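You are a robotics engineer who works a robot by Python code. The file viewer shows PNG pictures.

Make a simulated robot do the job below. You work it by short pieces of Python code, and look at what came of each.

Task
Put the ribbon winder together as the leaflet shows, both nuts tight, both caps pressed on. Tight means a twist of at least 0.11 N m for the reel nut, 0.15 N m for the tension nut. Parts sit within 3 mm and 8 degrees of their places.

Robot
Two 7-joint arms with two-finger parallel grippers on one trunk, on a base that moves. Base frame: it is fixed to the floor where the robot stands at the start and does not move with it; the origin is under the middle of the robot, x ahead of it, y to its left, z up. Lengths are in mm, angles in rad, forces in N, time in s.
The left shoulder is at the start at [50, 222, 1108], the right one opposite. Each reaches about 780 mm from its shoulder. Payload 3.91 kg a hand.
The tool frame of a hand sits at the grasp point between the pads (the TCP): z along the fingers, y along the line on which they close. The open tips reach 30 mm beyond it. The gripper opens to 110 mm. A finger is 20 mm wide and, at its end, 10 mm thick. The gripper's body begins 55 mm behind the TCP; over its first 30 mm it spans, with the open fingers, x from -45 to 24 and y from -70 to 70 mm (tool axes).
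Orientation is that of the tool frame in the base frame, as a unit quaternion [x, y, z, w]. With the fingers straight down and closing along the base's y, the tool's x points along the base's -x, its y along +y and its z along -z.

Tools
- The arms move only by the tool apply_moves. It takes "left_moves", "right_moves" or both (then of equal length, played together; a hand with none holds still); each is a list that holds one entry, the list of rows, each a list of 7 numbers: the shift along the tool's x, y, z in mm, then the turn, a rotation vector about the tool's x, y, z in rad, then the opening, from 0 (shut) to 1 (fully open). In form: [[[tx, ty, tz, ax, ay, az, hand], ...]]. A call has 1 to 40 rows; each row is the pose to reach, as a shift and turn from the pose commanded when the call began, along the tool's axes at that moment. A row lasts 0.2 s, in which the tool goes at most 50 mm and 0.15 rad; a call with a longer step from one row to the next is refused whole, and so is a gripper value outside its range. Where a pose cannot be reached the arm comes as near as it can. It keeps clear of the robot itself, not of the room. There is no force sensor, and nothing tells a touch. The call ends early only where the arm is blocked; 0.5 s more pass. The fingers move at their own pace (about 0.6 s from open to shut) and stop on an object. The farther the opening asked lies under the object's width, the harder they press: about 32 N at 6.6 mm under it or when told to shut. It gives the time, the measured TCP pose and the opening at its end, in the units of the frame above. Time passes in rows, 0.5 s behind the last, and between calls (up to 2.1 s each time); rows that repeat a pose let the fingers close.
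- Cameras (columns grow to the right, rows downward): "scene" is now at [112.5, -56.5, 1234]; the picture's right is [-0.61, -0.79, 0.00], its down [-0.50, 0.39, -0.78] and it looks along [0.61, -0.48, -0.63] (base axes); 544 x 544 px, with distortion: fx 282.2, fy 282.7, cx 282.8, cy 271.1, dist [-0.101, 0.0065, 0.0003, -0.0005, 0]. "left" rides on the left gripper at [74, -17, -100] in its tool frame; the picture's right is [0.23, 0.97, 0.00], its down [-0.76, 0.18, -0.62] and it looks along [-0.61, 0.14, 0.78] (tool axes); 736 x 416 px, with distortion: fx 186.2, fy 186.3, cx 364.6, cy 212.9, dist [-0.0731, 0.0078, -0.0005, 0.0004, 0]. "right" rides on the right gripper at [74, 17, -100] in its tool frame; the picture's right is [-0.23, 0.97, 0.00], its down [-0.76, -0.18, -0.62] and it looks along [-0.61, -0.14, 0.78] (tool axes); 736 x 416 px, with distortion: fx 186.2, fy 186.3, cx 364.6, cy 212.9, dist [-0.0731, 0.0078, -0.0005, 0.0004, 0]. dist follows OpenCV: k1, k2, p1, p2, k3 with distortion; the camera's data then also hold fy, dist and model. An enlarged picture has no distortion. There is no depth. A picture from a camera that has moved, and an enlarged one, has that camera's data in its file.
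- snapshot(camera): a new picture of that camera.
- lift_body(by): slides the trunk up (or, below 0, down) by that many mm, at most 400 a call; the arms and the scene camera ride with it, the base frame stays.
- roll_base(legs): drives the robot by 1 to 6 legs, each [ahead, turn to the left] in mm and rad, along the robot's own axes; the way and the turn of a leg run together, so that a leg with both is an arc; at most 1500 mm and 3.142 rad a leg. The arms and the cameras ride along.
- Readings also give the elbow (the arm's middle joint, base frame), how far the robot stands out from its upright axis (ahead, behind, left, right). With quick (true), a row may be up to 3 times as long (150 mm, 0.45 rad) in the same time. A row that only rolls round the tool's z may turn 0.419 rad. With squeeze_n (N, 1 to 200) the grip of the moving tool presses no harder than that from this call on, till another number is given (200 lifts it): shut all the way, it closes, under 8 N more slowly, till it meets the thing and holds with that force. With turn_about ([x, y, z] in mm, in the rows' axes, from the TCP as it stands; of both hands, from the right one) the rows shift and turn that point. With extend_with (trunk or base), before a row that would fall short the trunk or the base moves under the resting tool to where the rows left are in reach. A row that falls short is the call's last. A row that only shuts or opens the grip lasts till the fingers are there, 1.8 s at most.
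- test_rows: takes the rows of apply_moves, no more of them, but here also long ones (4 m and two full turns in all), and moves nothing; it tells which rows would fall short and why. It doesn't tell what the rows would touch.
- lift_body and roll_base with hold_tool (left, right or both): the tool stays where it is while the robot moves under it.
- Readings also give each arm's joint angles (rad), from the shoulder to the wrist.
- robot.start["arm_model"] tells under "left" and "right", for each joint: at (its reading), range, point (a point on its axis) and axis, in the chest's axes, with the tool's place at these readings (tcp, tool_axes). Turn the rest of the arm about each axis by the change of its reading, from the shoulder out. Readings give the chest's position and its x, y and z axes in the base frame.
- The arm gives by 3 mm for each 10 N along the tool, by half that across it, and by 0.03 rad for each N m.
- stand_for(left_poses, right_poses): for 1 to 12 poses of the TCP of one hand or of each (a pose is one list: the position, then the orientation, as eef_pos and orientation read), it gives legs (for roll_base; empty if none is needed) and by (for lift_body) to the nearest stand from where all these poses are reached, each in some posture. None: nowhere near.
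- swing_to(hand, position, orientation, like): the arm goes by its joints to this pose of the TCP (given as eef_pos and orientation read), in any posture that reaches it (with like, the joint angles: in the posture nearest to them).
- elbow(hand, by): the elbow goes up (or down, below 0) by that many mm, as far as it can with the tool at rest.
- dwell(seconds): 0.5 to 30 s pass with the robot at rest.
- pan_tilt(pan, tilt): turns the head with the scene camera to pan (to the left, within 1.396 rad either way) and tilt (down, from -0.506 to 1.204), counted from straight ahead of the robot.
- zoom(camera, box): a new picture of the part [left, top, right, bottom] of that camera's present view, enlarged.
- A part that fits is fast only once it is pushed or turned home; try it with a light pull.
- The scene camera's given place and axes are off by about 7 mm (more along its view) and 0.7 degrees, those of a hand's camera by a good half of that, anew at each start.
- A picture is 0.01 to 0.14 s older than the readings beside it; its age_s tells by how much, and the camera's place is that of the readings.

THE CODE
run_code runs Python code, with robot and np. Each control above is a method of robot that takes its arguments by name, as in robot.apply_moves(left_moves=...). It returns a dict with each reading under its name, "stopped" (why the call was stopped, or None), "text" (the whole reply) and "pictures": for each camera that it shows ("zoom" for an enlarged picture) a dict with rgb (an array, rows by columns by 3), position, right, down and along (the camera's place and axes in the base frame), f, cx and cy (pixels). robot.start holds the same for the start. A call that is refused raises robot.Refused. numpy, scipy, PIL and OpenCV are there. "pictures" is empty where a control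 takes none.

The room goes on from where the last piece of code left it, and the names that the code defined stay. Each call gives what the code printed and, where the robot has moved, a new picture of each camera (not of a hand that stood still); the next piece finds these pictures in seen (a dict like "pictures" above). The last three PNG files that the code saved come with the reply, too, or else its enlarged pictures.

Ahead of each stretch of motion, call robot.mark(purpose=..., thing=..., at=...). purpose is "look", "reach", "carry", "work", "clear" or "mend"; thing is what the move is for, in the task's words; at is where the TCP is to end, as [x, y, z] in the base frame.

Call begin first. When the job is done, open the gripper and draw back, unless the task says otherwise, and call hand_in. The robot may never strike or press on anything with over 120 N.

Request:
begin()

```text
The code runs in /workdir/runs/start0.
t: 0.0
left_eef_pos: [402.6, -21.6, 1172.7]
left_orientation: [-0.001, 1.0, 0.001, 0.0]
left_width: 110.0
left_joint angles: [2.009, 0.075, -1.281, 1.246, 1.915, -1.991, 1.311]
left_elbow: [319.0, 225.6, 1237.4]
right_eef_pos: [276.6, -293.0, 1159.2]
right_orientation: [0.0, 1.0, 0.0, 0.0]
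right_width: 110.1
right_joint angles: [0.042, 2.129, 0.59, 2.049, -0.77, 1.777, -2.412]
right_elbow: [61.3, -468.2, 1275.8]
trunk travel left (down, up): [-350.0, 132.0]
robot x, y, heading: [1.3, -0.0, -0.002]
stands out: [448.0, 293.0, 293.0, 543.0]
chest position: [-0.1, -0.8, 1108.7]
chest axes: [[1.0, 0.0, 0.0], [0.0, 1.0, 0.0], [0.0, 0.0, 1.0]]
head pan, tilt: [-0.661, 0.682]
at 0 s; pictures: scene, right, left
```

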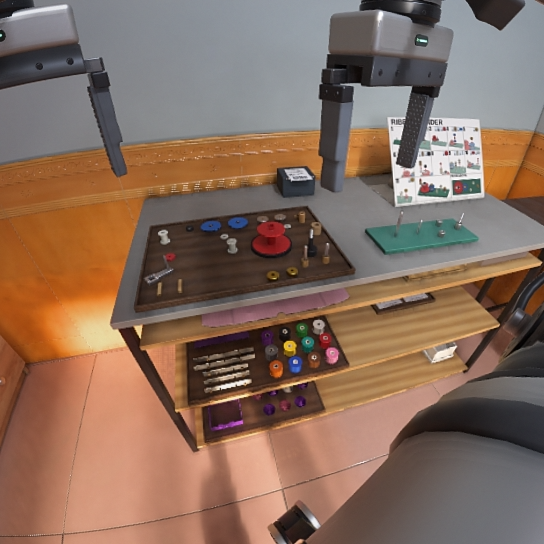

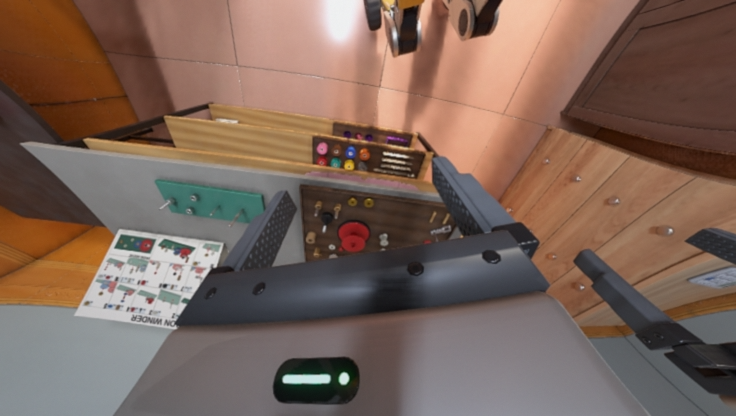

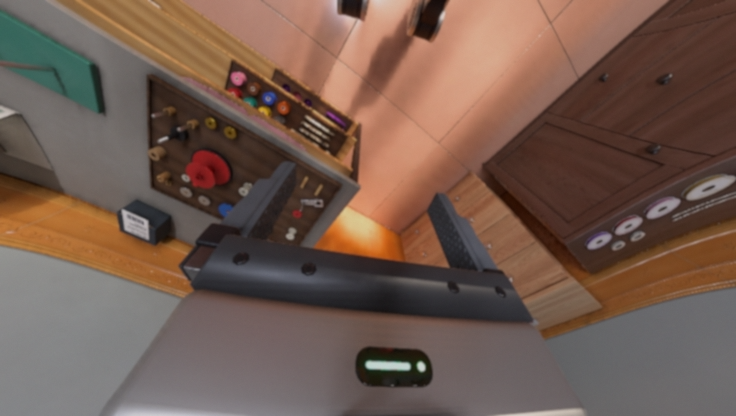

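```python
from PIL import Image
import cv2
print(robot.start.keys())
print(robot.start['arm_model'])
def Z(cam,box,name):
    r=robot.zoom(camera=cam,box=box)
    p=r['pictures']['zoom']
    Image.fromarray(p['rgb']).save(name)
    print(name,p['rgb'].shape,{k:v for k,v in p.items() if k!='rgb'})
    return p
z1=Z('scene',[380,110,490,220],'leaf.png')
z2=Z('scene',[130,170,360,320],'tray.png')
z3=Z('right',[60,210,240,340],'leaf2.png')
```

```text
dict_keys(['stopped', 'text', 't', 'left_eef_pos', 'left_orientation', 'left_width', 'left_joint angles', 'left_elbow', 'right_eef_pos', 'right_orientation', 'right_width', 'right_joint angles', 'right_elbow', 'trunk travel left (down, up)', 'robot x, y, heading', 'stands out', 'chest position', 'chest axes', 'head pan, tilt', 'pictures', 'arm_model'])
{'left': {'at': [2.00818, 0.07487, -1.2816, 1.24529, 1.91498, -1.99125, 1.31057], 'range': [[-1.15192, 2.96706], [-0.40143, 2.56563], [-2.56563, 2.56563], [0.03491, 2.51327], [-2.86234, 2.86234], [-2.00713, 2.00713], [-3.00197, 3.00197]], 'point': [[50.0, 157.8, 0.0], [50.0, 222.2, 0.0], [130.6, 228.9, 37.7], [317.7, 225.4, 131.5], [356.9, 151.7, 175.3], [403.2, -21.0, 255.3], [403.2, -21.0, 200.3]], 'axis': [[0.0, -1.0, 0.0], [-0.4235, 0.0, 0.9059], [-0.9033, -0.0749, -0.4223], [0.4253, -0.2843, -0.8592], [-0.236, 0.8817, -0.4086], [-0.966, -0.2585, 0.0], [-0.0001, 0.0004, 1.0]], 'slides': [False, False, False, False, False, False, False], 'tcp': [403.2, -21.1, 65.3], 'tool_axes': [[-1.0, -0.0012, -0.0001], [-0.0012, 1.0, -0.0004], [0.0001, -0.0004, -1.0]]}, 'right': {'at': [0.04206, 2.12983, 0.58922, 2.04814, -0.76969, 1.77744, -2.41257], 'range': [[-1.15192, 2.96706], [-0.40143, 2.56563], [-2.56563, 2.56563], [0.03491, 2.51327], [-2.86234, 2.86234], [-2.00713, 2.00713], [-3.00197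, 3.00197]], 'point': [[50.0, -157.8, 0.0], [50.0, -222.2, 0.0], [48.0, -297.9, 47.3], [59.6, -468.7, 167.8], [134.0, -421.0, 200.8], [277.0, -293.4, 241.1], [277.0, -293.4, 186.1]], 'axis': [[0.0, -1.0, 0.0], [-0.9991, 0.0, -0.042], [-0.0223, -0.8478, 0.5298], [-0.5849, 0.4409, 0.6809], [0.7304, 0.6513, 0.2057], [-0.6655, 0.7464, -0.0002], [0.0005, 0.0002, -1.0]], 'slides': [False, False, False, False, False, False, False], 'tcp': [277.1, -293.4, 51.1], 'tool_axes': [[-1.0, 0.0008, -0.0005], [0.0008, 1.0, 0.0002], [0.0005, 0.0002, -1.0]]}}
leaf.png (544, 544, 3) {'position': array([ 112.5,  -56.5, 1234. ]), 'right': array([-0.6145, -0.7889,  0.    ]), 'down': array([-0.4979,  0.3878, -0.7757]), 'along': array([ 0.612 , -0.4766, -0.6312]), 'f': 1161.8, 'cx': -406.9, 'cy': 747.3, 'age_s': 0.026}
tray.png (544, 544, 3) {'position': array([ 112.5,  -56.5, 1234. ]), 'right': array([-0.6145, -0.7889,  0.    ]), 'down': array([-0.4979,  0.3878, -0.7757]), 'along': array([ 0.612 , -0.4766, -0.6312]), 'f': 642.9, 'cx': 364.1, 'cy': 334.8, 'age_s': 0.026}
leaf2.png (416, 736, 3) {'position': array([ 204.3, -274. , 1258.2]), 'right': array([0.2275, 0.9738, 0.0013]), 'down': array([ 0.7614, -0.1787,  0.6232]), 'along': array([ 0.607 , -0.1408, -0.7822]), 'f': 492.6, 'cx': 1026.6, 'cy': 8.0, 'age_s': 0.048}
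at 0 s; pictures: leaf.png, tray.png, leaf2.png
```

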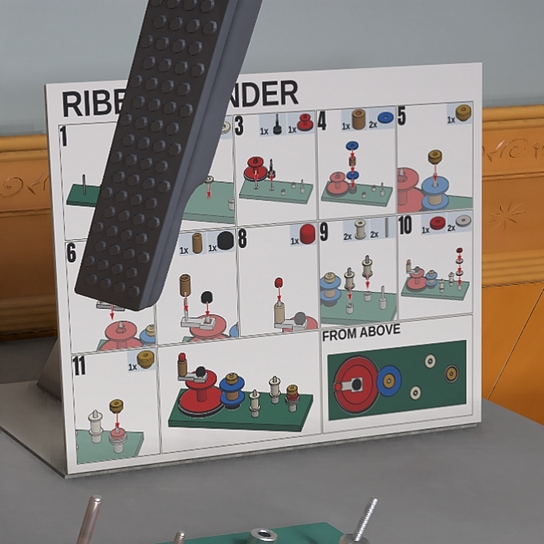

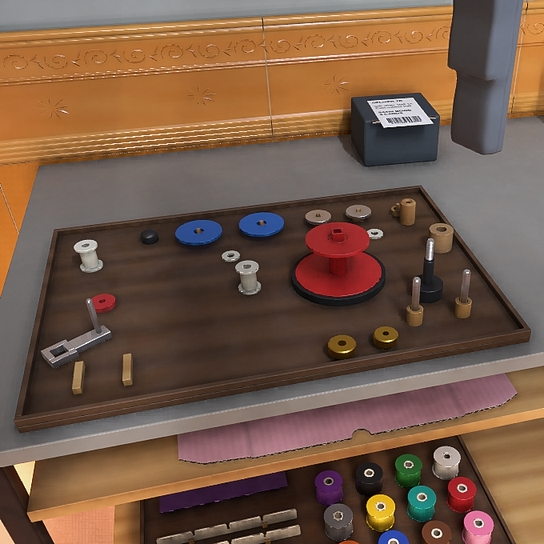

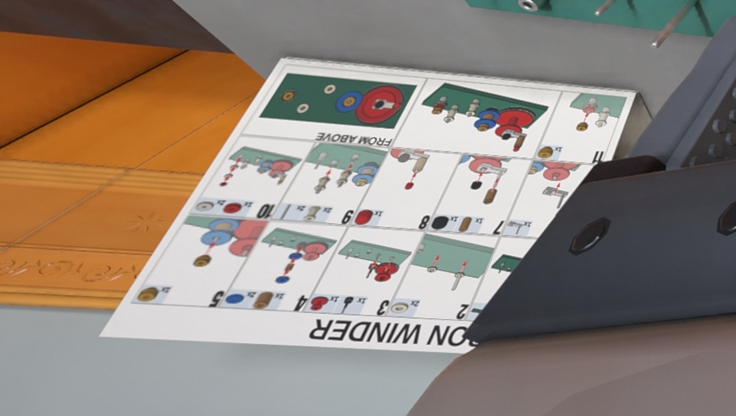

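```python
z1=Z('scene',[140,215,230,305],'a.png')
z2=Z('scene',[195,195,285,285],'b.png')
z3=Z('scene',[255,195,345,285],'c.png')
```

```text
a.png (544, 544, 3) {'position': array([ 112.5,  -56.5, 1234. ]), 'right': array([-0.6145, -0.7889,  0.    ]), 'down': array([-0.4979,  0.3878, -0.7757]), 'along': array([ 0.612 , -0.4766, -0.6312]), 'f': 1628.8, 'cx': 849.7, 'cy': 338.4, 'age_s': 0.026}
b.png (544, 544, 3) {'position': array([ 112.5,  -56.5, 1234. ]), 'right': array([-0.6145, -0.7889,  0.    ]), 'down': array([-0.4979,  0.3878, -0.7757]), 'along': array([ 0.612 , -0.4766, -0.6312]), 'f': 1676.6, 'cx': 530.7, 'cy': 459.8, 'age_s': 0.026}
c.png (544, 544, 3) {'position': array([ 112.5,  -56.5, 1234. ]), 'right': array([-0.6145, -0.7889,  0.    ]), 'down': array([-0.4979,  0.3878, -0.7757]), 'along': array([ 0.612 , -0.4766, -0.6312]), 'f': 1685.2, 'cx': 167.5, 'cy': 460.1, 'age_s': 0.026}
at 0 s; pictures: a.png, b.png, c.png
```

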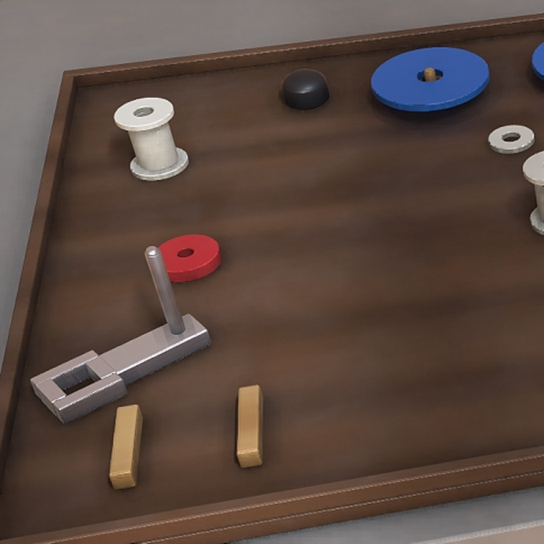

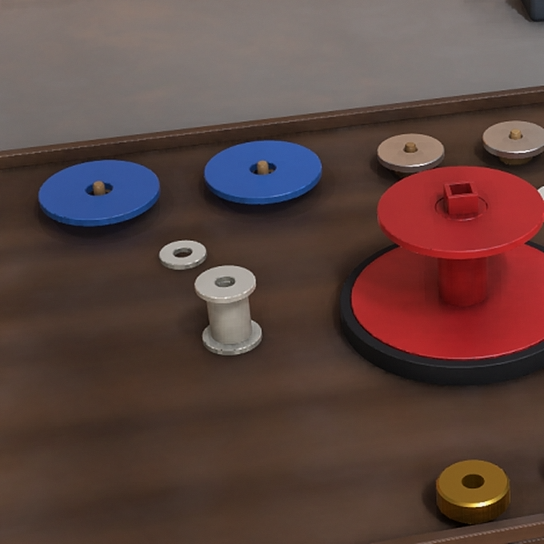

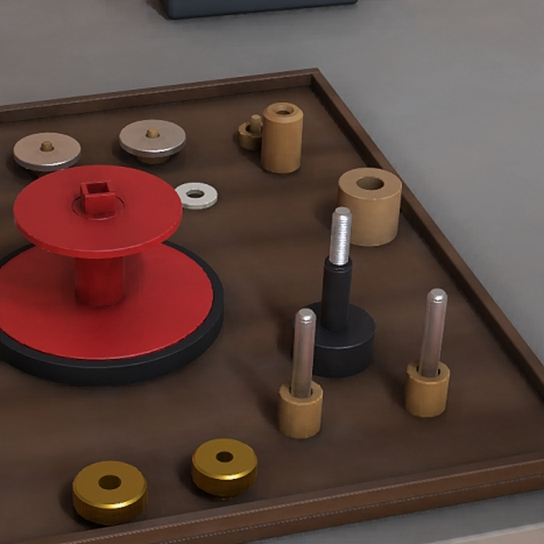

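```python
z1=Z('scene',[365,170,485,290],'a2.png')
z2=Z('right',[100,215,225,315],'b2.png')
z3=Z('scene',[395,115,485,205],'c2.png')
```

```text
a2.png (544, 544, 3) {'position': array([ 112.5,  -56.5, 1234. ]), 'right': array([-0.6145, -0.7889,  0.    ]), 'down': array([-0.4979,  0.3878, -0.7757]), 'along': array([ 0.612 , -0.4766, -0.6312]), 'f': 1135.6, 'cx': -334.2, 'cy': 450.7, 'age_s': 0.026}
b2.png (416, 736, 3) {'position': array([ 204.3, -274. , 1258.2]), 'right': array([0.2275, 0.9738, 0.0013]), 'down': array([ 0.7614, -0.1787,  0.6232]), 'along': array([ 0.607 , -0.1408, -0.7822]), 'f': 649.6, 'cx': 1170.6, 'cy': -8.0, 'age_s': 0.048}
c2.png (544, 544, 3) {'position': array([ 112.5,  -56.5, 1234. ]), 'right': array([-0.6145, -0.7889,  0.    ]), 'down': array([-0.4979,  0.3878, -0.7757]), 'along': array([ 0.612 , -0.4766, -0.6312]), 'f': 1408.6, 'cx': -573.3, 'cy': 870.5, 'age_s': 0.026}
at 0 s; pictures: a2.png, b2.png, c2.png
```

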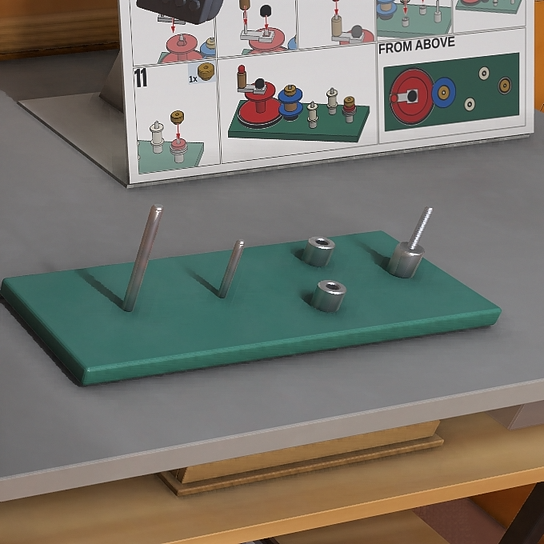

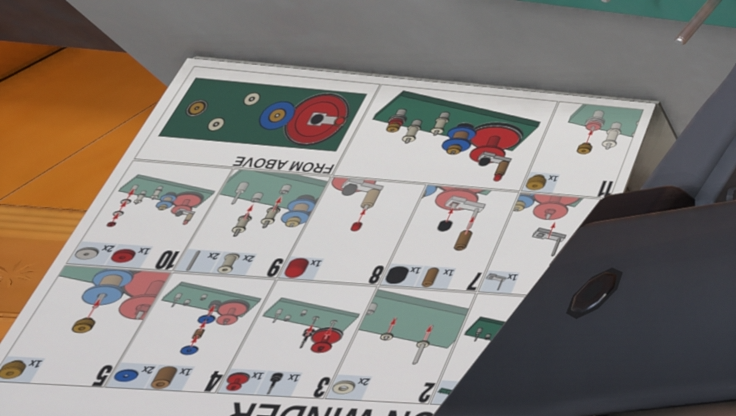

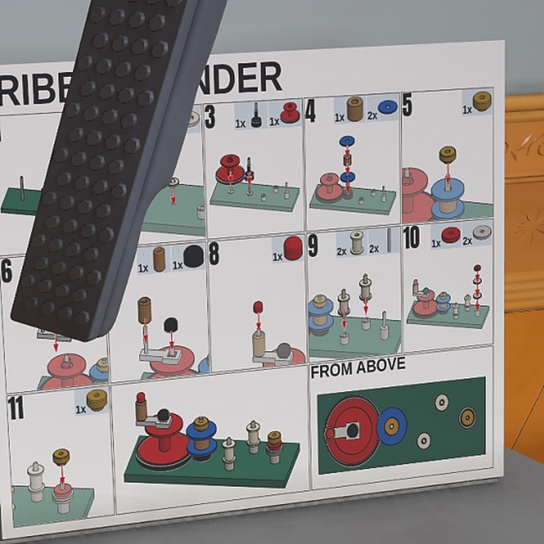

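```python
z1=Z('left',[135,90,265,220],'a2.png')
z2=Z('right',[295,180,455,265],'b2.png')
z3=Z('left',[220,150,350,260],'c2.png')
```

```text
a2.png (416, 736, 3) {'position': array([ 329.3,  -38. , 1272.6]), 'right': array([-0.2283,  0.9736, -0.001 ]), 'down': array([0.7612, 0.1792, 0.6233]), 'along': array([ 0.607 ,  0.1415, -0.782 ]), 'f': 514.6, 'cx': 877.2, 'cy': 393.3, 'age_s': 0.021}
b2.png (416, 736, 3) {'position': array([ 204.3, -274. , 1258.2]), 'right': array([0.2275, 0.9738, 0.0013]), 'down': array([ 0.7614, -0.1787,  0.6232]), 'along': array([ 0.607 , -0.1408, -0.7822]), 'f': 839.4, 'cx': 318.9, 'cy': 163.2, 'age_s': 0.048}
c2.png (416, 736, 3) {'position': array([ 329.3,  -38. , 1272.6]), 'right': array([-0.2283,  0.9736, -0.001 ]), 'down': array([0.7612, 0.1792, 0.6233]), 'along': array([ 0.607 ,  0.1415, -0.782 ]), 'f': 667.8, 'cx': 668.3, 'cy': 237.8, 'age_s': 0.021}
at 0 s; pictures: a2.png, b2.png, c2.png
```

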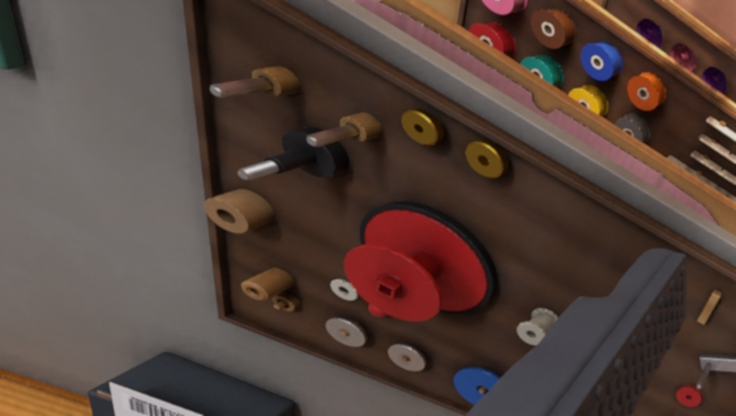

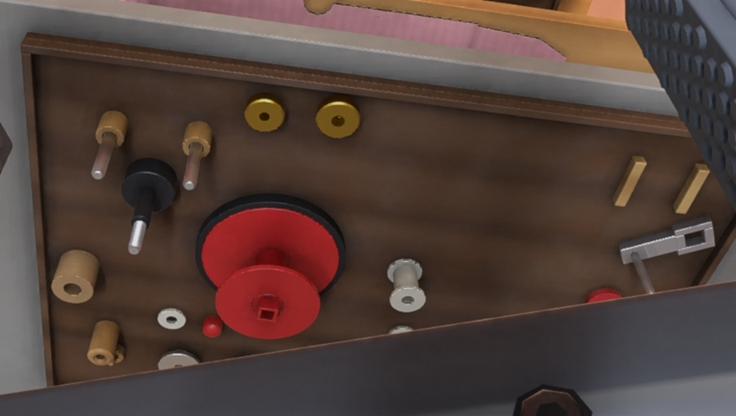

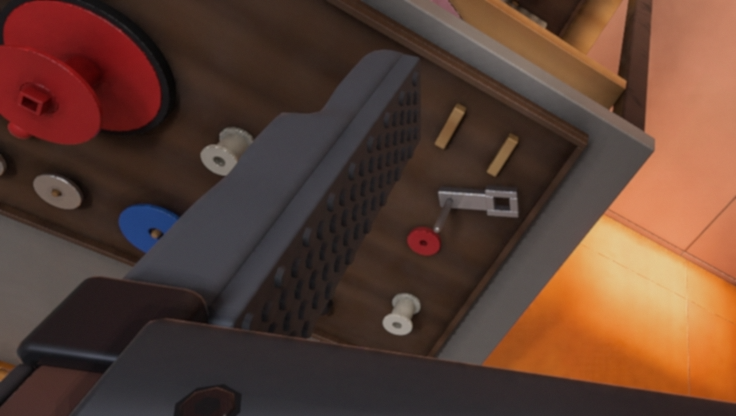

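```python
from scipy.spatial.transform import Rotation as Rot
np.set_printoptions(precision=2,suppress=True,linewidth=160)
print({k:v for k,v in robot.start['pictures']['scene'].items() if k!='rgb'})
def ray(p,u,v):
    if 'dist' in p and p['dist'] is not None:
        K=np.array([[p['f'],0,p['cx']],[0,p.get('fy',p['f']),p['cy']],[0,0,1]])
        x,y=cv2.undistortPointsIter(np.array([[[u,v]]],float),K,np.array(p['dist'],float),None,None,(3,100,1e-9))[0,0]
    else:
        x=(u-p['cx'])/p['f'];y=(v-p['cy'])/p['f']
    d=np.array(p['right'])*x+np.array(p['down'])*y+np.array(p['along'])
    return np.array(p['position'],float),d/np.linalg.norm(d)
def tri(obs):
    A=np.zeros((3,3));b=np.zeros(3);rs=[]
    for p,u,v in obs:
        o,d=ray(p,u,v);M=np.eye(3)-np.outer(d,d);A+=M;b+=M@o;rs.append((o,M))
    X=np.linalg.solve(A,b)
    return X,[round(float(np.linalg.norm(M@(X-o))),2) for o,M in rs]
def onz(p,u,v,z):
    o,d=ray(p,u,v);return o+d*(z-o[2])/d[2]
def proj(p,X):
    X=np.atleast_2d(X)-np.array(p['position']);c=np.stack([X@p['right'],X@p['down'],X@p['along']],1)
    x=c[:,0]/c[:,2];y=c[:,1]/c[:,2]
    if 'dist' in p and p['dist'] is not None:
        k1,k2,p1,p2,k3=p['dist'];r2=x*x+y*y;s=1+k1*r2+k2*r2**2+k3*r2**3
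        x,y=x*s+2*p1*x*y+p2*(r2+2*x*x),y*s+p1*(r2+2*y*y)+2*p2*x*y
    return np.stack([x*p['f']+p['cx'],y*p.get('fy',p['f'])+p['cy']],1)
L1,R1,L2=z1,z2,z3
def Zq(cam,box):
    return robot.zoom(camera=cam,box=box)['pictures']['zoom']
Sa=Zq('scene',[140,215,230,305]);Sb=Zq('scene',[195,195,285,285]);Sc=Zq('scene',[255,195,345,285]);Sd=Zq('scene',[365,170,485,290]);St=Zq('scene',[130,170,360,320])
print('nutA',tri([(Sc,109,482),(L1,484,160),(R1,338,121)]))
print('nutB',tri([(Sc,224,457),(L1,419,128),(R1,264,116)]))
print('drum',tri([(Sc,96,188),(L1,386,291),(R1,267,314)]))
print('core',tri([(Sc,370,182),(L1,226,215),(R1,72,289)]))
print('washer',tri([(Sc,195,194),(L1,343,290),(R1,171,319)]))
print('spindle',tri([(Sc,342,211),(L1,244,173),(R1,134,249)]))
print('pin1',tri([(Sc,305,313),(L1,312,140),(R1,189,185)]))
print('pin2',tri([(Sc,437,293),(L1,215,90),(R1,97,174)]))
print('roller',tri([(Sb,225,282),(L2,219,160),(R1,407,299)]))
print('crank',tri([(Sa,77,378),(L2,502,203),(R1,696,240)]))
Rb=Z('right',[145,165,275,240],'a2.png')
Lb=Z('left',[0,0,130,125],'b2.png')
```

```text
{'position': array([ 112.5,  -56.5, 1234. ]), 'right': array([-0.61, -0.79,  0.  ]), 'down': array([-0.5 ,  0.39, -0.78]), 'along': array([ 0.61, -0.48, -0.63]), 'f': 282.2, 'cx': 282.8, 'cy': 271.1, 'fy': 282.7, 'dist': array([-0.1 ,  0.01,  0.  , -0.  ,  0.  ]), 'model': 'radial', 'age_s': 0.026}
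nutA (array([ 513.29, -333.91,  822.  ]), [6.67, 5.66, 1.46])
nutB (array([ 499.7 , -379.44,  820.43]), [6.33, 5.23, 1.51])
drum (array([ 628.56, -411.5 ,  869.34]), [7.59, 5.66, 2.14])
core (array([ 610.92, -558.61,  828.81]), [6.97, 5.24, 1.99])
washer (array([ 684.83, -510.88,  805.7 ]), [7.5, 5.32, 2.27])
spindle (array([ 542.08, -474.41,  875.63]), [6.53, 5.14, 1.48])
pin1 (array([ 511.67, -429.03,  860.72]), [6.15, 4.95, 1.31])
pin2 (array([ 491.27, -481.64,  859.58]), [5.61, 4.38, 1.34])
roller (array([ 670.84, -317.16,  837.88]), [7.94, 6.53, 1.68])
crank (array([ 671.77, -106.52,  824.99]), [8.36, 7.9, 1.31])
a2.png (416, 736, 3) {'position': array([ 204.3, -274. , 1258.2]), 'right': array([0.23, 0.97, 0.  ]), 'down': array([ 0.76, -0.18,  0.62]), 'along': array([ 0.61, -0.14, -0.78]), 'f': 882.6, 'cx': 1168.2, 'cy': 262.4, 'age_s': 0.048}
b2.png (416, 736, 3) {'position': array([ 329.3,  -38. , 1272.6]), 'right': array([-0.23,  0.97, -0.  ]), 'down': array([0.76, 0.18, 0.62]), 'along': array([ 0.61,  0.14, -0.78]), 'f': 500.8, 'cx': 1221.1, 'cy': 687.2, 'age_s': 0.021}
at 0 s; pictures: a2.png, b2.png
```

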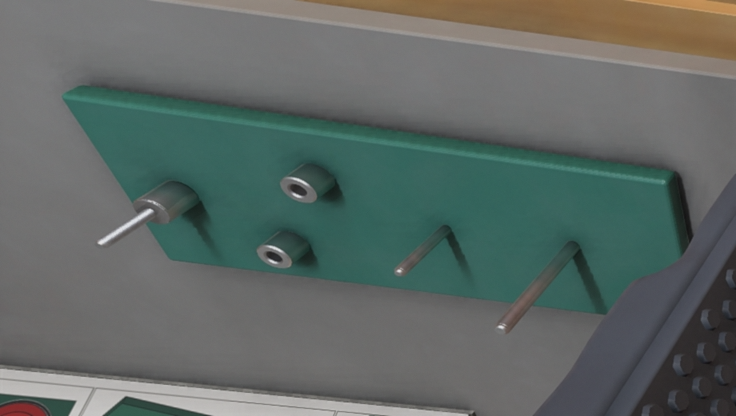

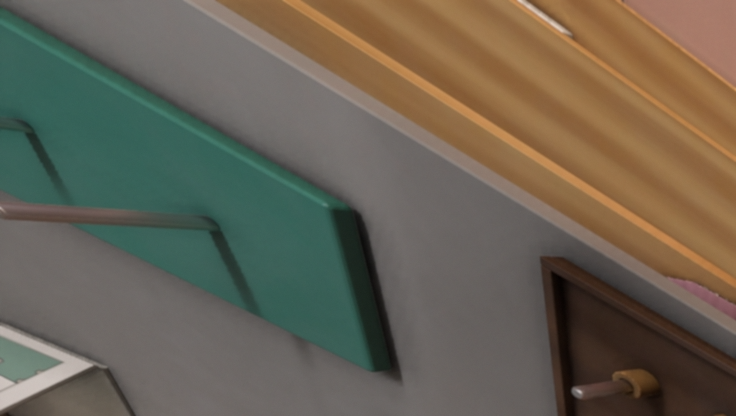

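```python
S0=robot.start['pictures']['scene']
print('axle1 foot',tri([(Sd,129,309),(Rb,573,245),(Lb,215,226)]))
print('axle1 top',tri([(Sd,158,207),(Rb,502,328)]))
print('axle2 foot',tri([(Sd,222,296),(Rb,445,229),(Lb,30,127)]))
print('axle2 top',tri([(Sd,241,241),(Rb,399,272)]))
print('sock far',tri([(Sd,321,241),(Rb,274,256)]))
print('sock near',tri([(Sd,332,286),(Rb,298,189)]))
print('stud top',tri([(Sd,430,208),(Rb,100,243)]))
for n,(u,v) in dict(tabFL=(110,323),tabFR=(543,247),tabBL=(146,197),trayFL=(136,311),trayFR=(355,272),trayBR=(308,207),trayBL=(151,226),leafL=(395,205),leafR=(484,198),baseFL=(385,253),baseFR=(479,241),baseBL=(365,232)).items():
    print(n,onz(S0,u,v,800))
Lc=robot.start['pictures']['left']
print(onz(Lc,360,187,800))
```

```text
axle1 foot (array([ 455.07, -731.9 ,  801.97]), [5.85, 2.22, 3.72])
axle1 top (array([ 443.18, -710.46,  896.87]), [2.29, 2.29])
axle2 foot (array([ 424.58, -802.72,  801.18]), [4.67, 1.83, 3.62])
axle2 top (array([ 416.78, -785.01,  858.55]), [2.27, 2.27])
sock far (array([ 404.6 , -888.83,  828.67]), [2.15, 2.15])
sock near (array([ 366.88, -833.16,  828.85]), [1.79, 1.79])
stud top (array([ 360.54, -935.71,  857.95]), [2.18, 2.18])
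tabFL [618.67   0.44 800.  ]
tabFR [  134.89 -1086.78   800.  ]
tabBL [1199.04 -249.    800.  ]
trayFL [619.45 -54.92 800.  ]
trayFR [ 422.13 -521.3   800.  ]
trayBR [ 753.08 -664.24  800.  ]
trayBL [ 962.76 -196.17  800.  ]
leafL [ 581.11 -923.86  800.  ]
leafR [  405.39 -1291.42   800.  ]
baseFL [ 425.26 -648.13  800.  ]
baseFR [ 284.92 -935.26  800.  ]
baseBL [ 528.18 -690.24  800.  ]
[604.94  12.3  800.  ]
at 0 s; pictures: none, as the robot has not moved
```

```python
th=-0.41
n_=np.array([np.cos(th),np.sin(th)]);l_=np.array([-np.sin(th),np.cos(th)])
def uv(X): return np.array([X[:2]@n_,X[:2]@l_])
P0=dict(
 rollerL=onz(Sa,143,111,838), blackcap=onz(Sa,305,82,818), blueL=onz(Sb,99,189,820), blueR=onz(Sb,263,168,820),
 washerL=onz(Sb,183,252,808), rollerM=onz(Sb,225,282,838), steelL=onz(Sb,410,149,820), steelR=onz(Sc,152,136,820),
 redw=onz(Sa,186,253,811), crank=onz(Sa,77,378,815), crankpin=onz(Sa,177,329,815), drum=onz(Sc,96,188,869), washerR=onz(Sc,195,194,808),
 handle=onz(Sc,284,110,838), core=onz(Sc,370,182,829), spindle=onz(Sc,342,211,876), pin1=onz(Sc,305,313,861),pin2=onz(Sc,437,293,861),
 nutA=onz(Sc,109,482,820),nutB=onz(Sc,224,457,820), redcap=onz(R1,212,326,818),
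 ax1=np.array([443,-712,897]),ax2=np.array([417,-786,858]),sockF=np.array([404.6,-888.8,828]),sockN=np.array([367,-833,828]),stud=np.array([360.5,-935.7,858]))
for k,X in P0.items(): print(k,X,uv(X))
z=Z('right',[300,0,560,147],'a2.png')
z=Z('scene',[200,340,544,544],'b2.png')
z=Z('scene',[270,155,330,215],'c2.png')
```

```text
rollerL [ 830.53 -199.22  838.  ] [841.11 148.35]
blackcap [ 844.56 -280.25  818.  ] [886.27  79.62]
blueL [ 808.6  -331.54  820.  ] [873.74  18.25]
blueR [ 777.29 -405.37  820.  ] [874.45 -61.94]
washerL [ 750.35 -343.97  808.  ] [825.27 -16.36]
rollerM [ 672.91 -326.22  838.  ] [747.17 -30.95]
steelL [ 748.3  -474.14  820.  ] [ 875.28 -136.57]
steelR [ 725.24 -523.67  820.  ] [ 873.88 -191.18]
redw [ 748.94 -182.19  811.  ] [759.49 131.44]
crank [ 687.07 -116.39  815.  ] [676.52 167.13]
crankpin [ 693.25 -158.8   815.  ] [699.1 130.7]
drum [ 630.81 -421.35  869.  ] [ 746.48 -134.98]
washerR [ 682.43 -517.67  808.  ] [ 832.22 -202.74]
handle [ 679.44 -571.84  838.  ] [ 851.07 -253.61]
core [ 611.78 -567.91  829.  ] [ 787.45 -276.98]
spindle [ 543.57 -483.17  876.  ] [ 691.11 -226.45]
pin1 [ 513.19 -437.    861.  ] [ 644.85 -196.22]
pin2 [ 491.43 -488.    861.  ] [ 645.22 -251.67]
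nutA [ 517.19 -343.25  820.  ] [ 611.15 -108.65]
nutB [ 501.87 -387.66  820.  ] [ 614.81 -155.48]
redcap [ 687.22 -473.29  818.  ] [ 818.92 -160.13]
ax1 [ 443 -712  897] [ 690.09 -476.41]
ax2 [ 417 -786  858] [ 695.75 -554.64]
sockF [ 404.6 -888.8  828. ] [ 725.35 -653.86]
sockN [ 367 -833  828] [ 668.62 -617.67]
stud [ 360.5 -935.7  858. ] [ 703.6  -714.45]
a2.png (416, 736, 3) {'position': array([ 204.3, -274. , 1258.2]), 'right': array([0.23, 0.97, 0.  ]), 'down': array([ 0.76, -0.18,  0.62]), 'along': array([ 0.61, -0.14, -0.78]), 'f': 419.8, 'cx': 188.9, 'cy': 567.0, 'age_s': 0.048}
b2.png (544, 544, 3) {'position': array([ 112.5,  -56.5, 1234. ]), 'right': array([-0.61, -0.79,  0.  ]), 'down': array([-0.5 ,  0.39, -0.78]), 'along': array([ 0.61, -0.48, -0.63]), 'f': 342.2, 'cx': 113.7, 'cy': 61.7, 'age_s': 0.026}
c2.png (544, 544, 3) {'position': array([ 112.5,  -56.5, 1234. ]), 'right': array([-0.61, -0.79,  0.  ]), 'down': array([-0.5 ,  0.39, -0.78]), 'along': array([ 0.61, -0.48, -0.63]), 'f': 2472.3, 'cx': 117.7, 'cy': 1036.7, 'age_s': 0.026}
at 0 s; pictures: a2.png, b2.png, c2.png
```

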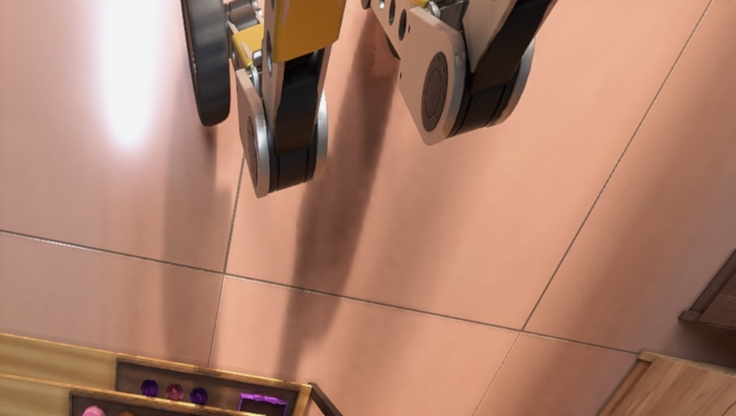

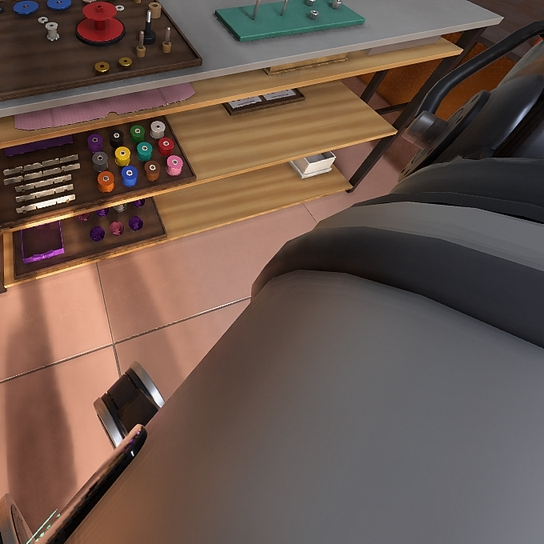

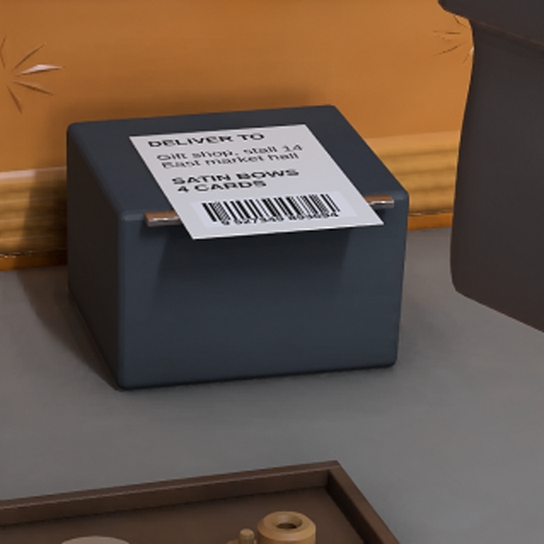

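```python
R0=robot.start['pictures']['right'];L0=robot.start['pictures']['left']
print('right knee',tri([(R0,403,52),(L0,352,14),(S0,290,512)]))
print('left knee',tri([(R0,482,33),(L0,426,35)]))
print('wheel',onz(R0,374,28,100))
AM=robot.start['arm_model']
def fk(side,q,full=False):
    m=AM[side];R=np.eye(3);t=np.zeros(3);pts=[];axs=[]
    for i in range(7):
        a=np.array(m['axis'][i],float);a/=np.linalg.norm(a);p=np.array(m['point'][i],float)
        pts.append(R@p+t);axs.append(R@a)
        Ri=Rot.from_rotvec(a*(q[i]-m['at'][i])).as_matrix()
        t=R@(p-Ri@p)+t;R=R@Ri
    T=np.array(m['tool_axes'],float).T
    U,_,Vt=np.linalg.svd(T);T=U@Vt
    P=R@np.array(m['tcp'])+t
    if full: return P,R@T,np.array(pts),np.array(axs)
    return P,R@T
from scipy.optimize import least_squares
def ik(side,P,Rm,q0,w=0.02):
    rg=np.array(AM[side]['range']);q0=np.clip(q0,rg[:,0]+.03,rg[:,1]-.03)
    def f(q):
        p,R=fk(side,q)
        return np.r_[(p-P)/10,Rot.from_matrix(R@Rm.T).as_rotvec()*30,w*(q-q0)]
    s=least_squares(f,q0,bounds=(rg[:,0]+.02,rg[:,1]-.02))
    p,R=fk(side,s.x)
    return s.x,np.linalg.norm(p-P),np.linalg.norm(Rot.from_matrix(R@Rm.T).as_rotvec())
def Rdown(yaw):
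    # yaw = direction of tool +x (camera side) in the horizontal plane
    x=np.array([np.cos(yaw),np.sin(yaw),0]);z=np.array([0,0,-1.]);return np.stack([x,np.cross(z,x),z],1)
print(fk('left',AM['left']['at'],True))
for s in ('left',):
    pts=fk(s,AM[s]['at'],True)[2]
    print(np.linalg.norm(pts[3]-pts[1]),np.linalg.norm(pts[5]-pts[3]))
    q=np.array(AM[s]['at']);
    for e in (0.035,0.3,0.5,0.8,1.2):
        q[3]=e;pts=fk(s,q,True)[2];print(e,np.linalg.norm(pts[5]-pts[1]))
# table edge
print([uv(onz(S0,u,v,800)) for u,v in [(110,323),(250,298),(400,272),(543,247)]])
print(uv(tri([(S0,110,323),(L0,360,187)])[0]),tri([(S0,110,323),(L0,360,187)]))
```

```text
right knee (array([ 184.75, -128.26,  440.97]), [6.07, 13.15, 11.35])
left knee (array([177.3 , 139.72, 437.08]), [0.01, 0.01])
wheel [  48.42 -191.79  100.  ]
(array([403.2, -21.1,  65.3]), array([[-1., -0.,  0.],
       [-0.,  1., -0.],
       [-0., -0., -1.]]), array([[ 50. , 157.8,   0. ],
       [ 50. , 222.2,   0. ],
       [130.6, 228.9,  37.7],
       [317.7, 225.4, 131.5],
       [356.9, 151.7, 175.3],
       [403.2, -21. , 255.3],
       [403.2, -21. , 200.3]]), array([[ 0.  , -1.  ,  0.  ],
       [-0.42,  0.  ,  0.91],
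       [-0.9 , -0.07, -0.42],
       [ 0.43, -0.28, -0.86],
       [-0.24,  0.88, -0.41],
       [-0.97, -0.26,  0.  ],
       [-0.  ,  0.  ,  1.  ]]))
298.27131943919784 288.70339450723475
0.035 586.2200237039881
0.3 585.0135610000336
0.5 577.3061465351537
0.8 554.9725207122137
1.2 505.94064541494976
[array([567.22, 247.01]), array([570.05, -47.21]), array([ 566.7 , -419.59]), array([ 556.91, -942.94])]
[540.46 238.72] (array([590.82,   3.51, 824.16]), [6.2, 6.2])
at 0 s; pictures: none, as the robot has not moved
```

```python
def stand_eval(uc,vc,theta,zs=1108,yaw_rel=None):
    c=np.array([uc,vc]);Rz=Rot.from_euler('z',-theta).as_matrix()
    out={}
    for k,X in P0.items():
        t=np.r_[uv(X)-c,0];P=Rz@t
        res=[]
        for dz in (30,130):
            P[2]=max(X[2]-8,805)+dz-zs
            best=None
            sh=np.array([50,222]);az=np.arctan2(P[1]-222,P[0]-50)
            q0=np.array([1.2,0.9,-0.6,1.2,1.2,-1.2,1.0])
            q,e,a=ik('left',P,Rdown(az+np.pi),q0)
            rg=np.array(AM['left']['range']);mg=np.minimum(q-rg[:,0],rg[:,1]-q)
            res.append((round(e,1),q.round(2),round(mg.min(),2)))
        print(k,P[:2].round(0),res)
stand_eval(255,-325,np.radians(-52))
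robot.mark(purpose='look',thing='floor on the way to the table',at=[402.6,-21.6,1172.7])
r=robot.pan_tilt(pan=-1.39,tilt=0.6)
print(r['text'])
```

```text
rollerL [-12. 753.] [(np.float64(0.0), array([ 1.68,  2.16, -1.78,  0.96,  1.59, -1.44,  0.49]), np.float64(0.4)), (np.float64(0.0), array([ 1.54,  2.16, -1.41,  0.97,  1.5 , -1.7 ,  0.5 ]), np.float64(0.31))]
blackcap [ 70. 747.] [(np.float64(0.0), array([ 1.46,  2.  , -1.87,  1.02,  1.83, -1.26,  0.51]), np.float64(0.57)), (np.float64(0.0), array([ 1.41,  2.06, -1.48,  1.06,  1.66, -1.57,  0.54]), np.float64(0.44))]
blueL [110. 699.] [(np.float64(0.0), array([ 1.26,  2.04, -1.76,  1.32,  1.84, -1.17,  0.66]), np.float64(0.52)), (np.float64(0.0), array([ 1.33,  2.12, -1.44,  1.36,  1.71, -1.52,  0.68]), np.float64(0.44))]
blueR [174. 650.] [(np.float64(0.0), array([ 1.08,  1.99, -1.6 ,  1.52,  1.81, -1.11,  0.76]), np.float64(0.58)), (np.float64(0.0), array([ 1.21,  2.07, -1.35,  1.55,  1.74, -1.47,  0.78]), np.float64(0.49))]
washerL [108. 639.] [(np.float64(0.0), array([ 1.19,  2.16, -1.75,  1.64,  1.77, -1.07,  0.83]), np.float64(0.4)), (np.float64(0.0), array([ 1.31,  2.27, -1.47,  1.68,  1.73, -1.45,  0.84]), np.float64(0.3))]
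rollerM [ 71. 569.] [(np.float64(0.0), array([ 1.19,  2.42, -1.73,  1.99,  1.68, -1.08,  1.03]), np.float64(0.15)), (np.float64(0.0), array([ 1.37,  2.51, -1.41,  2.  ,  1.73, -1.53,  1.01]), np.float64(0.06))]
steelL [233. 605.] [(np.float64(0.0), array([ 0.95,  1.9 , -1.42,  1.63,  1.75, -1.12,  0.83]), np.float64(0.67)), (np.float64(0.0), array([ 1.12,  1.97, -1.23,  1.66,  1.74, -1.47,  0.83]), np.float64(0.54))]
steelR [276. 570.] [(np.float64(0.0), array([ 0.87,  1.8 , -1.29,  1.68,  1.69, -1.16,  0.87]), np.float64(0.76)), (np.float64(0.0), array([ 1.05,  1.87, -1.12,  1.71,  1.71, -1.5 ,  0.86]), np.float64(0.51))]
redw [-49. 679.] [(np.float64(0.0), array([ 1.59,  2.46, -1.84,  1.4 ,  1.6 , -1.31,  0.72]), np.float64(0.11)), (np.float64(0.0), array([ 1.56,  2.49, -1.52,  1.44,  1.57, -1.62,  0.73]), np.float64(0.08))]
crank [-128.  635.] [(np.float64(0.0), array([ 1.16,  2.55, -2.07,  1.49,  2.07, -0.92,  0.66]), np.float64(0.02)), (np.float64(30.0), array([ 1.93,  2.55, -1.3 ,  1.35,  1.16, -1.99,  0.67]), np.float64(0.02))]
crankpin [-86. 631.] [(np.float64(0.0), array([ 1.21,  2.55, -1.98,  1.59,  1.91, -0.97,  0.77]), np.float64(0.02)), (np.float64(23.4), array([ 1.93,  2.55, -1.36,  1.51,  1.23, -1.99,  0.76]), np.float64(0.02))]
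drum [153. 504.] [(np.float64(0.0), array([ 1.1 ,  2.29, -1.49,  2.2 ,  1.66, -1.17,  1.13]), np.float64(0.28)), (np.float64(0.0), array([ 1.3 ,  2.32, -1.2 ,  2.17,  1.82, -1.61,  1.11]), np.float64(0.24))]
washerR [259. 530.] [(np.float64(0.0), array([ 0.87,  1.86, -1.33,  1.86,  1.63, -1.1 ,  0.99]), np.float64(0.65)), (np.float64(0.0), array([ 1.06,  1.95, -1.17,  1.9 ,  1.72, -1.44,  0.96]), np.float64(0.57))]
handle [311. 514.] [(np.float64(0.0), array([ 0.85,  1.73, -1.14,  1.8 ,  1.61, -1.28,  0.93]), np.float64(0.71)), (np.float64(0.0), array([ 1.01,  1.76, -0.97,  1.81,  1.68, -1.6 ,  0.92]), np.float64(0.4))]
core [290. 449.] [(np.float64(0.0), array([ 0.83,  1.76, -1.16,  2.06,  1.53, -1.22,  1.09]), np.float64(0.46)), (np.float64(0.0), array([ 1.02,  1.81, -0.99,  2.08,  1.7 , -1.54,  1.06]), np.float64(0.44))]
spindle [191. 404.] [(np.float64(0.0), array([ 1.01,  2.13, -1.3 ,  2.47,  1.59, -1.21,  1.29]), np.float64(0.04)), (np.float64(0.0), array([ 1.24,  2.15, -1.  ,  2.42,  1.91, -1.62,  1.25]), np.float64(0.09))]
pin1 [139. 386.] [(np.float64(24.9), array([ 1.63,  2.28, -1.79,  2.49,  1.46, -1.51,  1.29]), np.float64(0.02)), (np.float64(19.9), array([ 0.86,  2.55, -0.96,  2.49,  2.09, -1.23,  1.1 ]), np.float64(0.02))]
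pin2 [182. 353.] [(np.float64(25.4), array([ 1.91,  2.02, -2.01,  2.49,  1.43, -1.62,  1.28]), np.float64(0.02)), (np.float64(20.4), array([ 0.47,  2.55, -0.65,  2.49,  2.24, -1.01,  0.93]), np.float64(0.02))]
nutA [ 49. 414.] [(np.float64(13.6), array([ 0.96,  2.55, -1.9 ,  2.49,  1.37, -0.77,  1.51]), np.float64(0.02)), (np.float64(39.2), array([ 1.87,  2.55, -1.47,  2.49,  1.67, -1.99,  1.54]), np.float64(0.02))]
nutB [ 88. 388.] [(np.float64(28.4), array([ 1.64,  2.55, -2.02,  2.49,  1.26, -1.39,  1.33]), np.float64(0.02)), (np.float64(38.2), array([ 1.6 ,  2.55, -1.44,  2.49,  1.75, -1.7 ,  1.31]), np.float64(0.02))]
redcap [217. 546.] [(np.float64(0.0), array([ 0.94,  1.99, -1.45,  1.9 ,  1.67, -1.05,  1.  ]), np.float64(0.58)), (np.float64(0.0), array([ 1.13,  2.08, -1.26,  1.94,  1.74, -1.43,  0.97]), np.float64(0.49))]
ax1 [387. 250.] [(np.float64(0.0), array([ 1.06,  1.  , -0.95,  2.05,  1.41, -1.85,  1.03]), np.float64(0.16)), (np.float64(0.0), array([ 1.42,  0.98, -1.02,  1.99,  1.67, -1.99,  1.08]), np.float64(0.02))]
ax2 [452. 206.] [(np.float64(0.0), array([ 1.1 ,  0.75, -1.06,  1.76,  1.26, -1.79,  0.85]), np.float64(0.21)), (np.float64(0.0), array([ 1.3 ,  0.72, -1.  ,  1.74,  1.43, -1.99,  0.89]), np.float64(0.02))]
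sockF [549. 168.] [(np.float64(0.0), array([ 1.19,  0.43, -1.11,  1.2 ,  1.14, -1.7 ,  0.55]), np.float64(0.31)), (np.float64(0.0), array([ 1.35,  0.43, -1.06,  1.22,  1.23, -1.88,  0.58]), np.float64(0.12))]
sockN [485. 146.] [(np.float64(0.0), array([ 1.12,  0.53, -1.15,  1.55,  1.18, -1.73,  0.73]), np.float64(0.27)), (np.float64(0.0), array([ 1.3 ,  0.52, -1.07,  1.57,  1.32, -1.92,  0.77]), np.float64(0.09))]
stud [583. 114.] [(np.float64(0.0), array([ 1.3 ,  0.19, -1.11,  0.89,  1.11, -1.71,  0.41]), np.float64(0.3)), (np.float64(0.0), array([ 1.48,  0.18, -1.06,  0.87,  1.17, -1.88,  0.41]), np.float64(0.13))]
t: 1.5
left_eef_pos: [402.6, -21.6, 1172.7]
left_orientation: [-0.001, 1.0, 0.001, 0.0]
left_width: 110.0
left_joint angles: [2.009, 0.075, -1.281, 1.246, 1.915, -1.991, 1.311]
left_elbow: [319.0, 225.6, 1237.4]
right_eef_pos: [276.6, -293.0, 1159.2]
right_orientation: [0.0, 1.0, 0.0, 0.0]
right_width: 110.1
right_joint angles: [0.042, 2.129, 0.59, 2.049, -0.77, 1.777, -2.412]
right_elbow: [61.3, -468.2, 1275.8]
trunk travel left (down, up): [-350.0, 132.0]
robot x, y, heading: [1.3, -0.0, -0.002]
stands out: [448.0, 293.0, 293.0, 543.0]
chest position: [-0.1, -0.8, 1108.7]
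chest axes: [[1.0, 0.0, 0.0], [0.0, 1.0, 0.0], [0.0, 0.0, 1.0]]
head pan, tilt: [-1.389, 0.599]
at 1 s; pictures: scene
```

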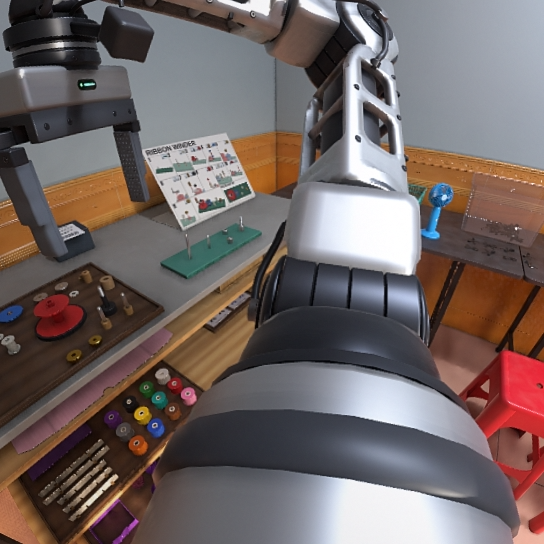

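```python
S1=seen['scene']
for z in (420,480,600):
    print(z,[ (onz(S1,u,v,z).round(0),uv(onz(S1,u,v,z)).round(0)) for u,v in [(502,351),(490,402),(543,412)]])
print(onz(S1,470,425,0),onz(S1,514,498,0))
z=Z('scene',[140,130,230,220],'a2.png')
z=Z('scene',[170,140,260,230],'b2.png')
Se=Z('scene',[160,200,265,305],'c2.png')
```

```text
420 [(array([-659., -892.,  420.]), array([ -248., -1081.])), (array([-523., -659.,  420.]), array([-217., -813.])), (array([-701., -635.,  420.]), array([-390., -862.]))]
480 [(array([-606., -834.,  480.]), array([ -224., -1006.])), (array([-481., -618.,  480.]), array([-195., -758.])), (array([-646., -595.,  480.]), array([-355., -803.]))]
600 [(array([-502., -717.,  600.]), array([-174., -858.])), (array([-396., -535.,  600.]), array([-150., -649.])), (array([-535., -516.,  600.]), array([-285., -687.]))]
[-678.44 -815.14    0.  ] [-782.94 -507.54    0.  ]
a2.png (544, 544, 3) {'position': array([  57.1,  -93.6, 1241.8]), 'right': array([-0.98, -0.18,  0.  ]), 'down': array([-0.1 ,  0.56, -0.83]), 'along': array([ 0.15, -0.81, -0.56]), 'f': 1568.5, 'cx': 838.9, 'cy': 828.9, 'age_s': 0.021}
b2.png (544, 544, 3) {'position': array([  57.1,  -93.6, 1241.8]), 'right': array([-0.98, -0.18,  0.  ]), 'down': array([-0.1 ,  0.56, -0.83]), 'along': array([ 0.15, -0.81, -0.56]), 'f': 1612.7, 'cx': 672.5, 'cy': 779.2, 'age_s': 0.021}
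c2.png (544, 544, 3) {'position': array([  57.1,  -93.6, 1241.8]), 'right': array([-0.98, -0.18,  0.  ]), 'down': array([-0.1 ,  0.56, -0.83]), 'along': array([ 0.15, -0.81, -0.56]), 'f': 1417.7, 'cx': 633.2, 'cy': 368.2, 'age_s': 0.021}
at 1 s; pictures: a2.png, b2.png, c2.png
```

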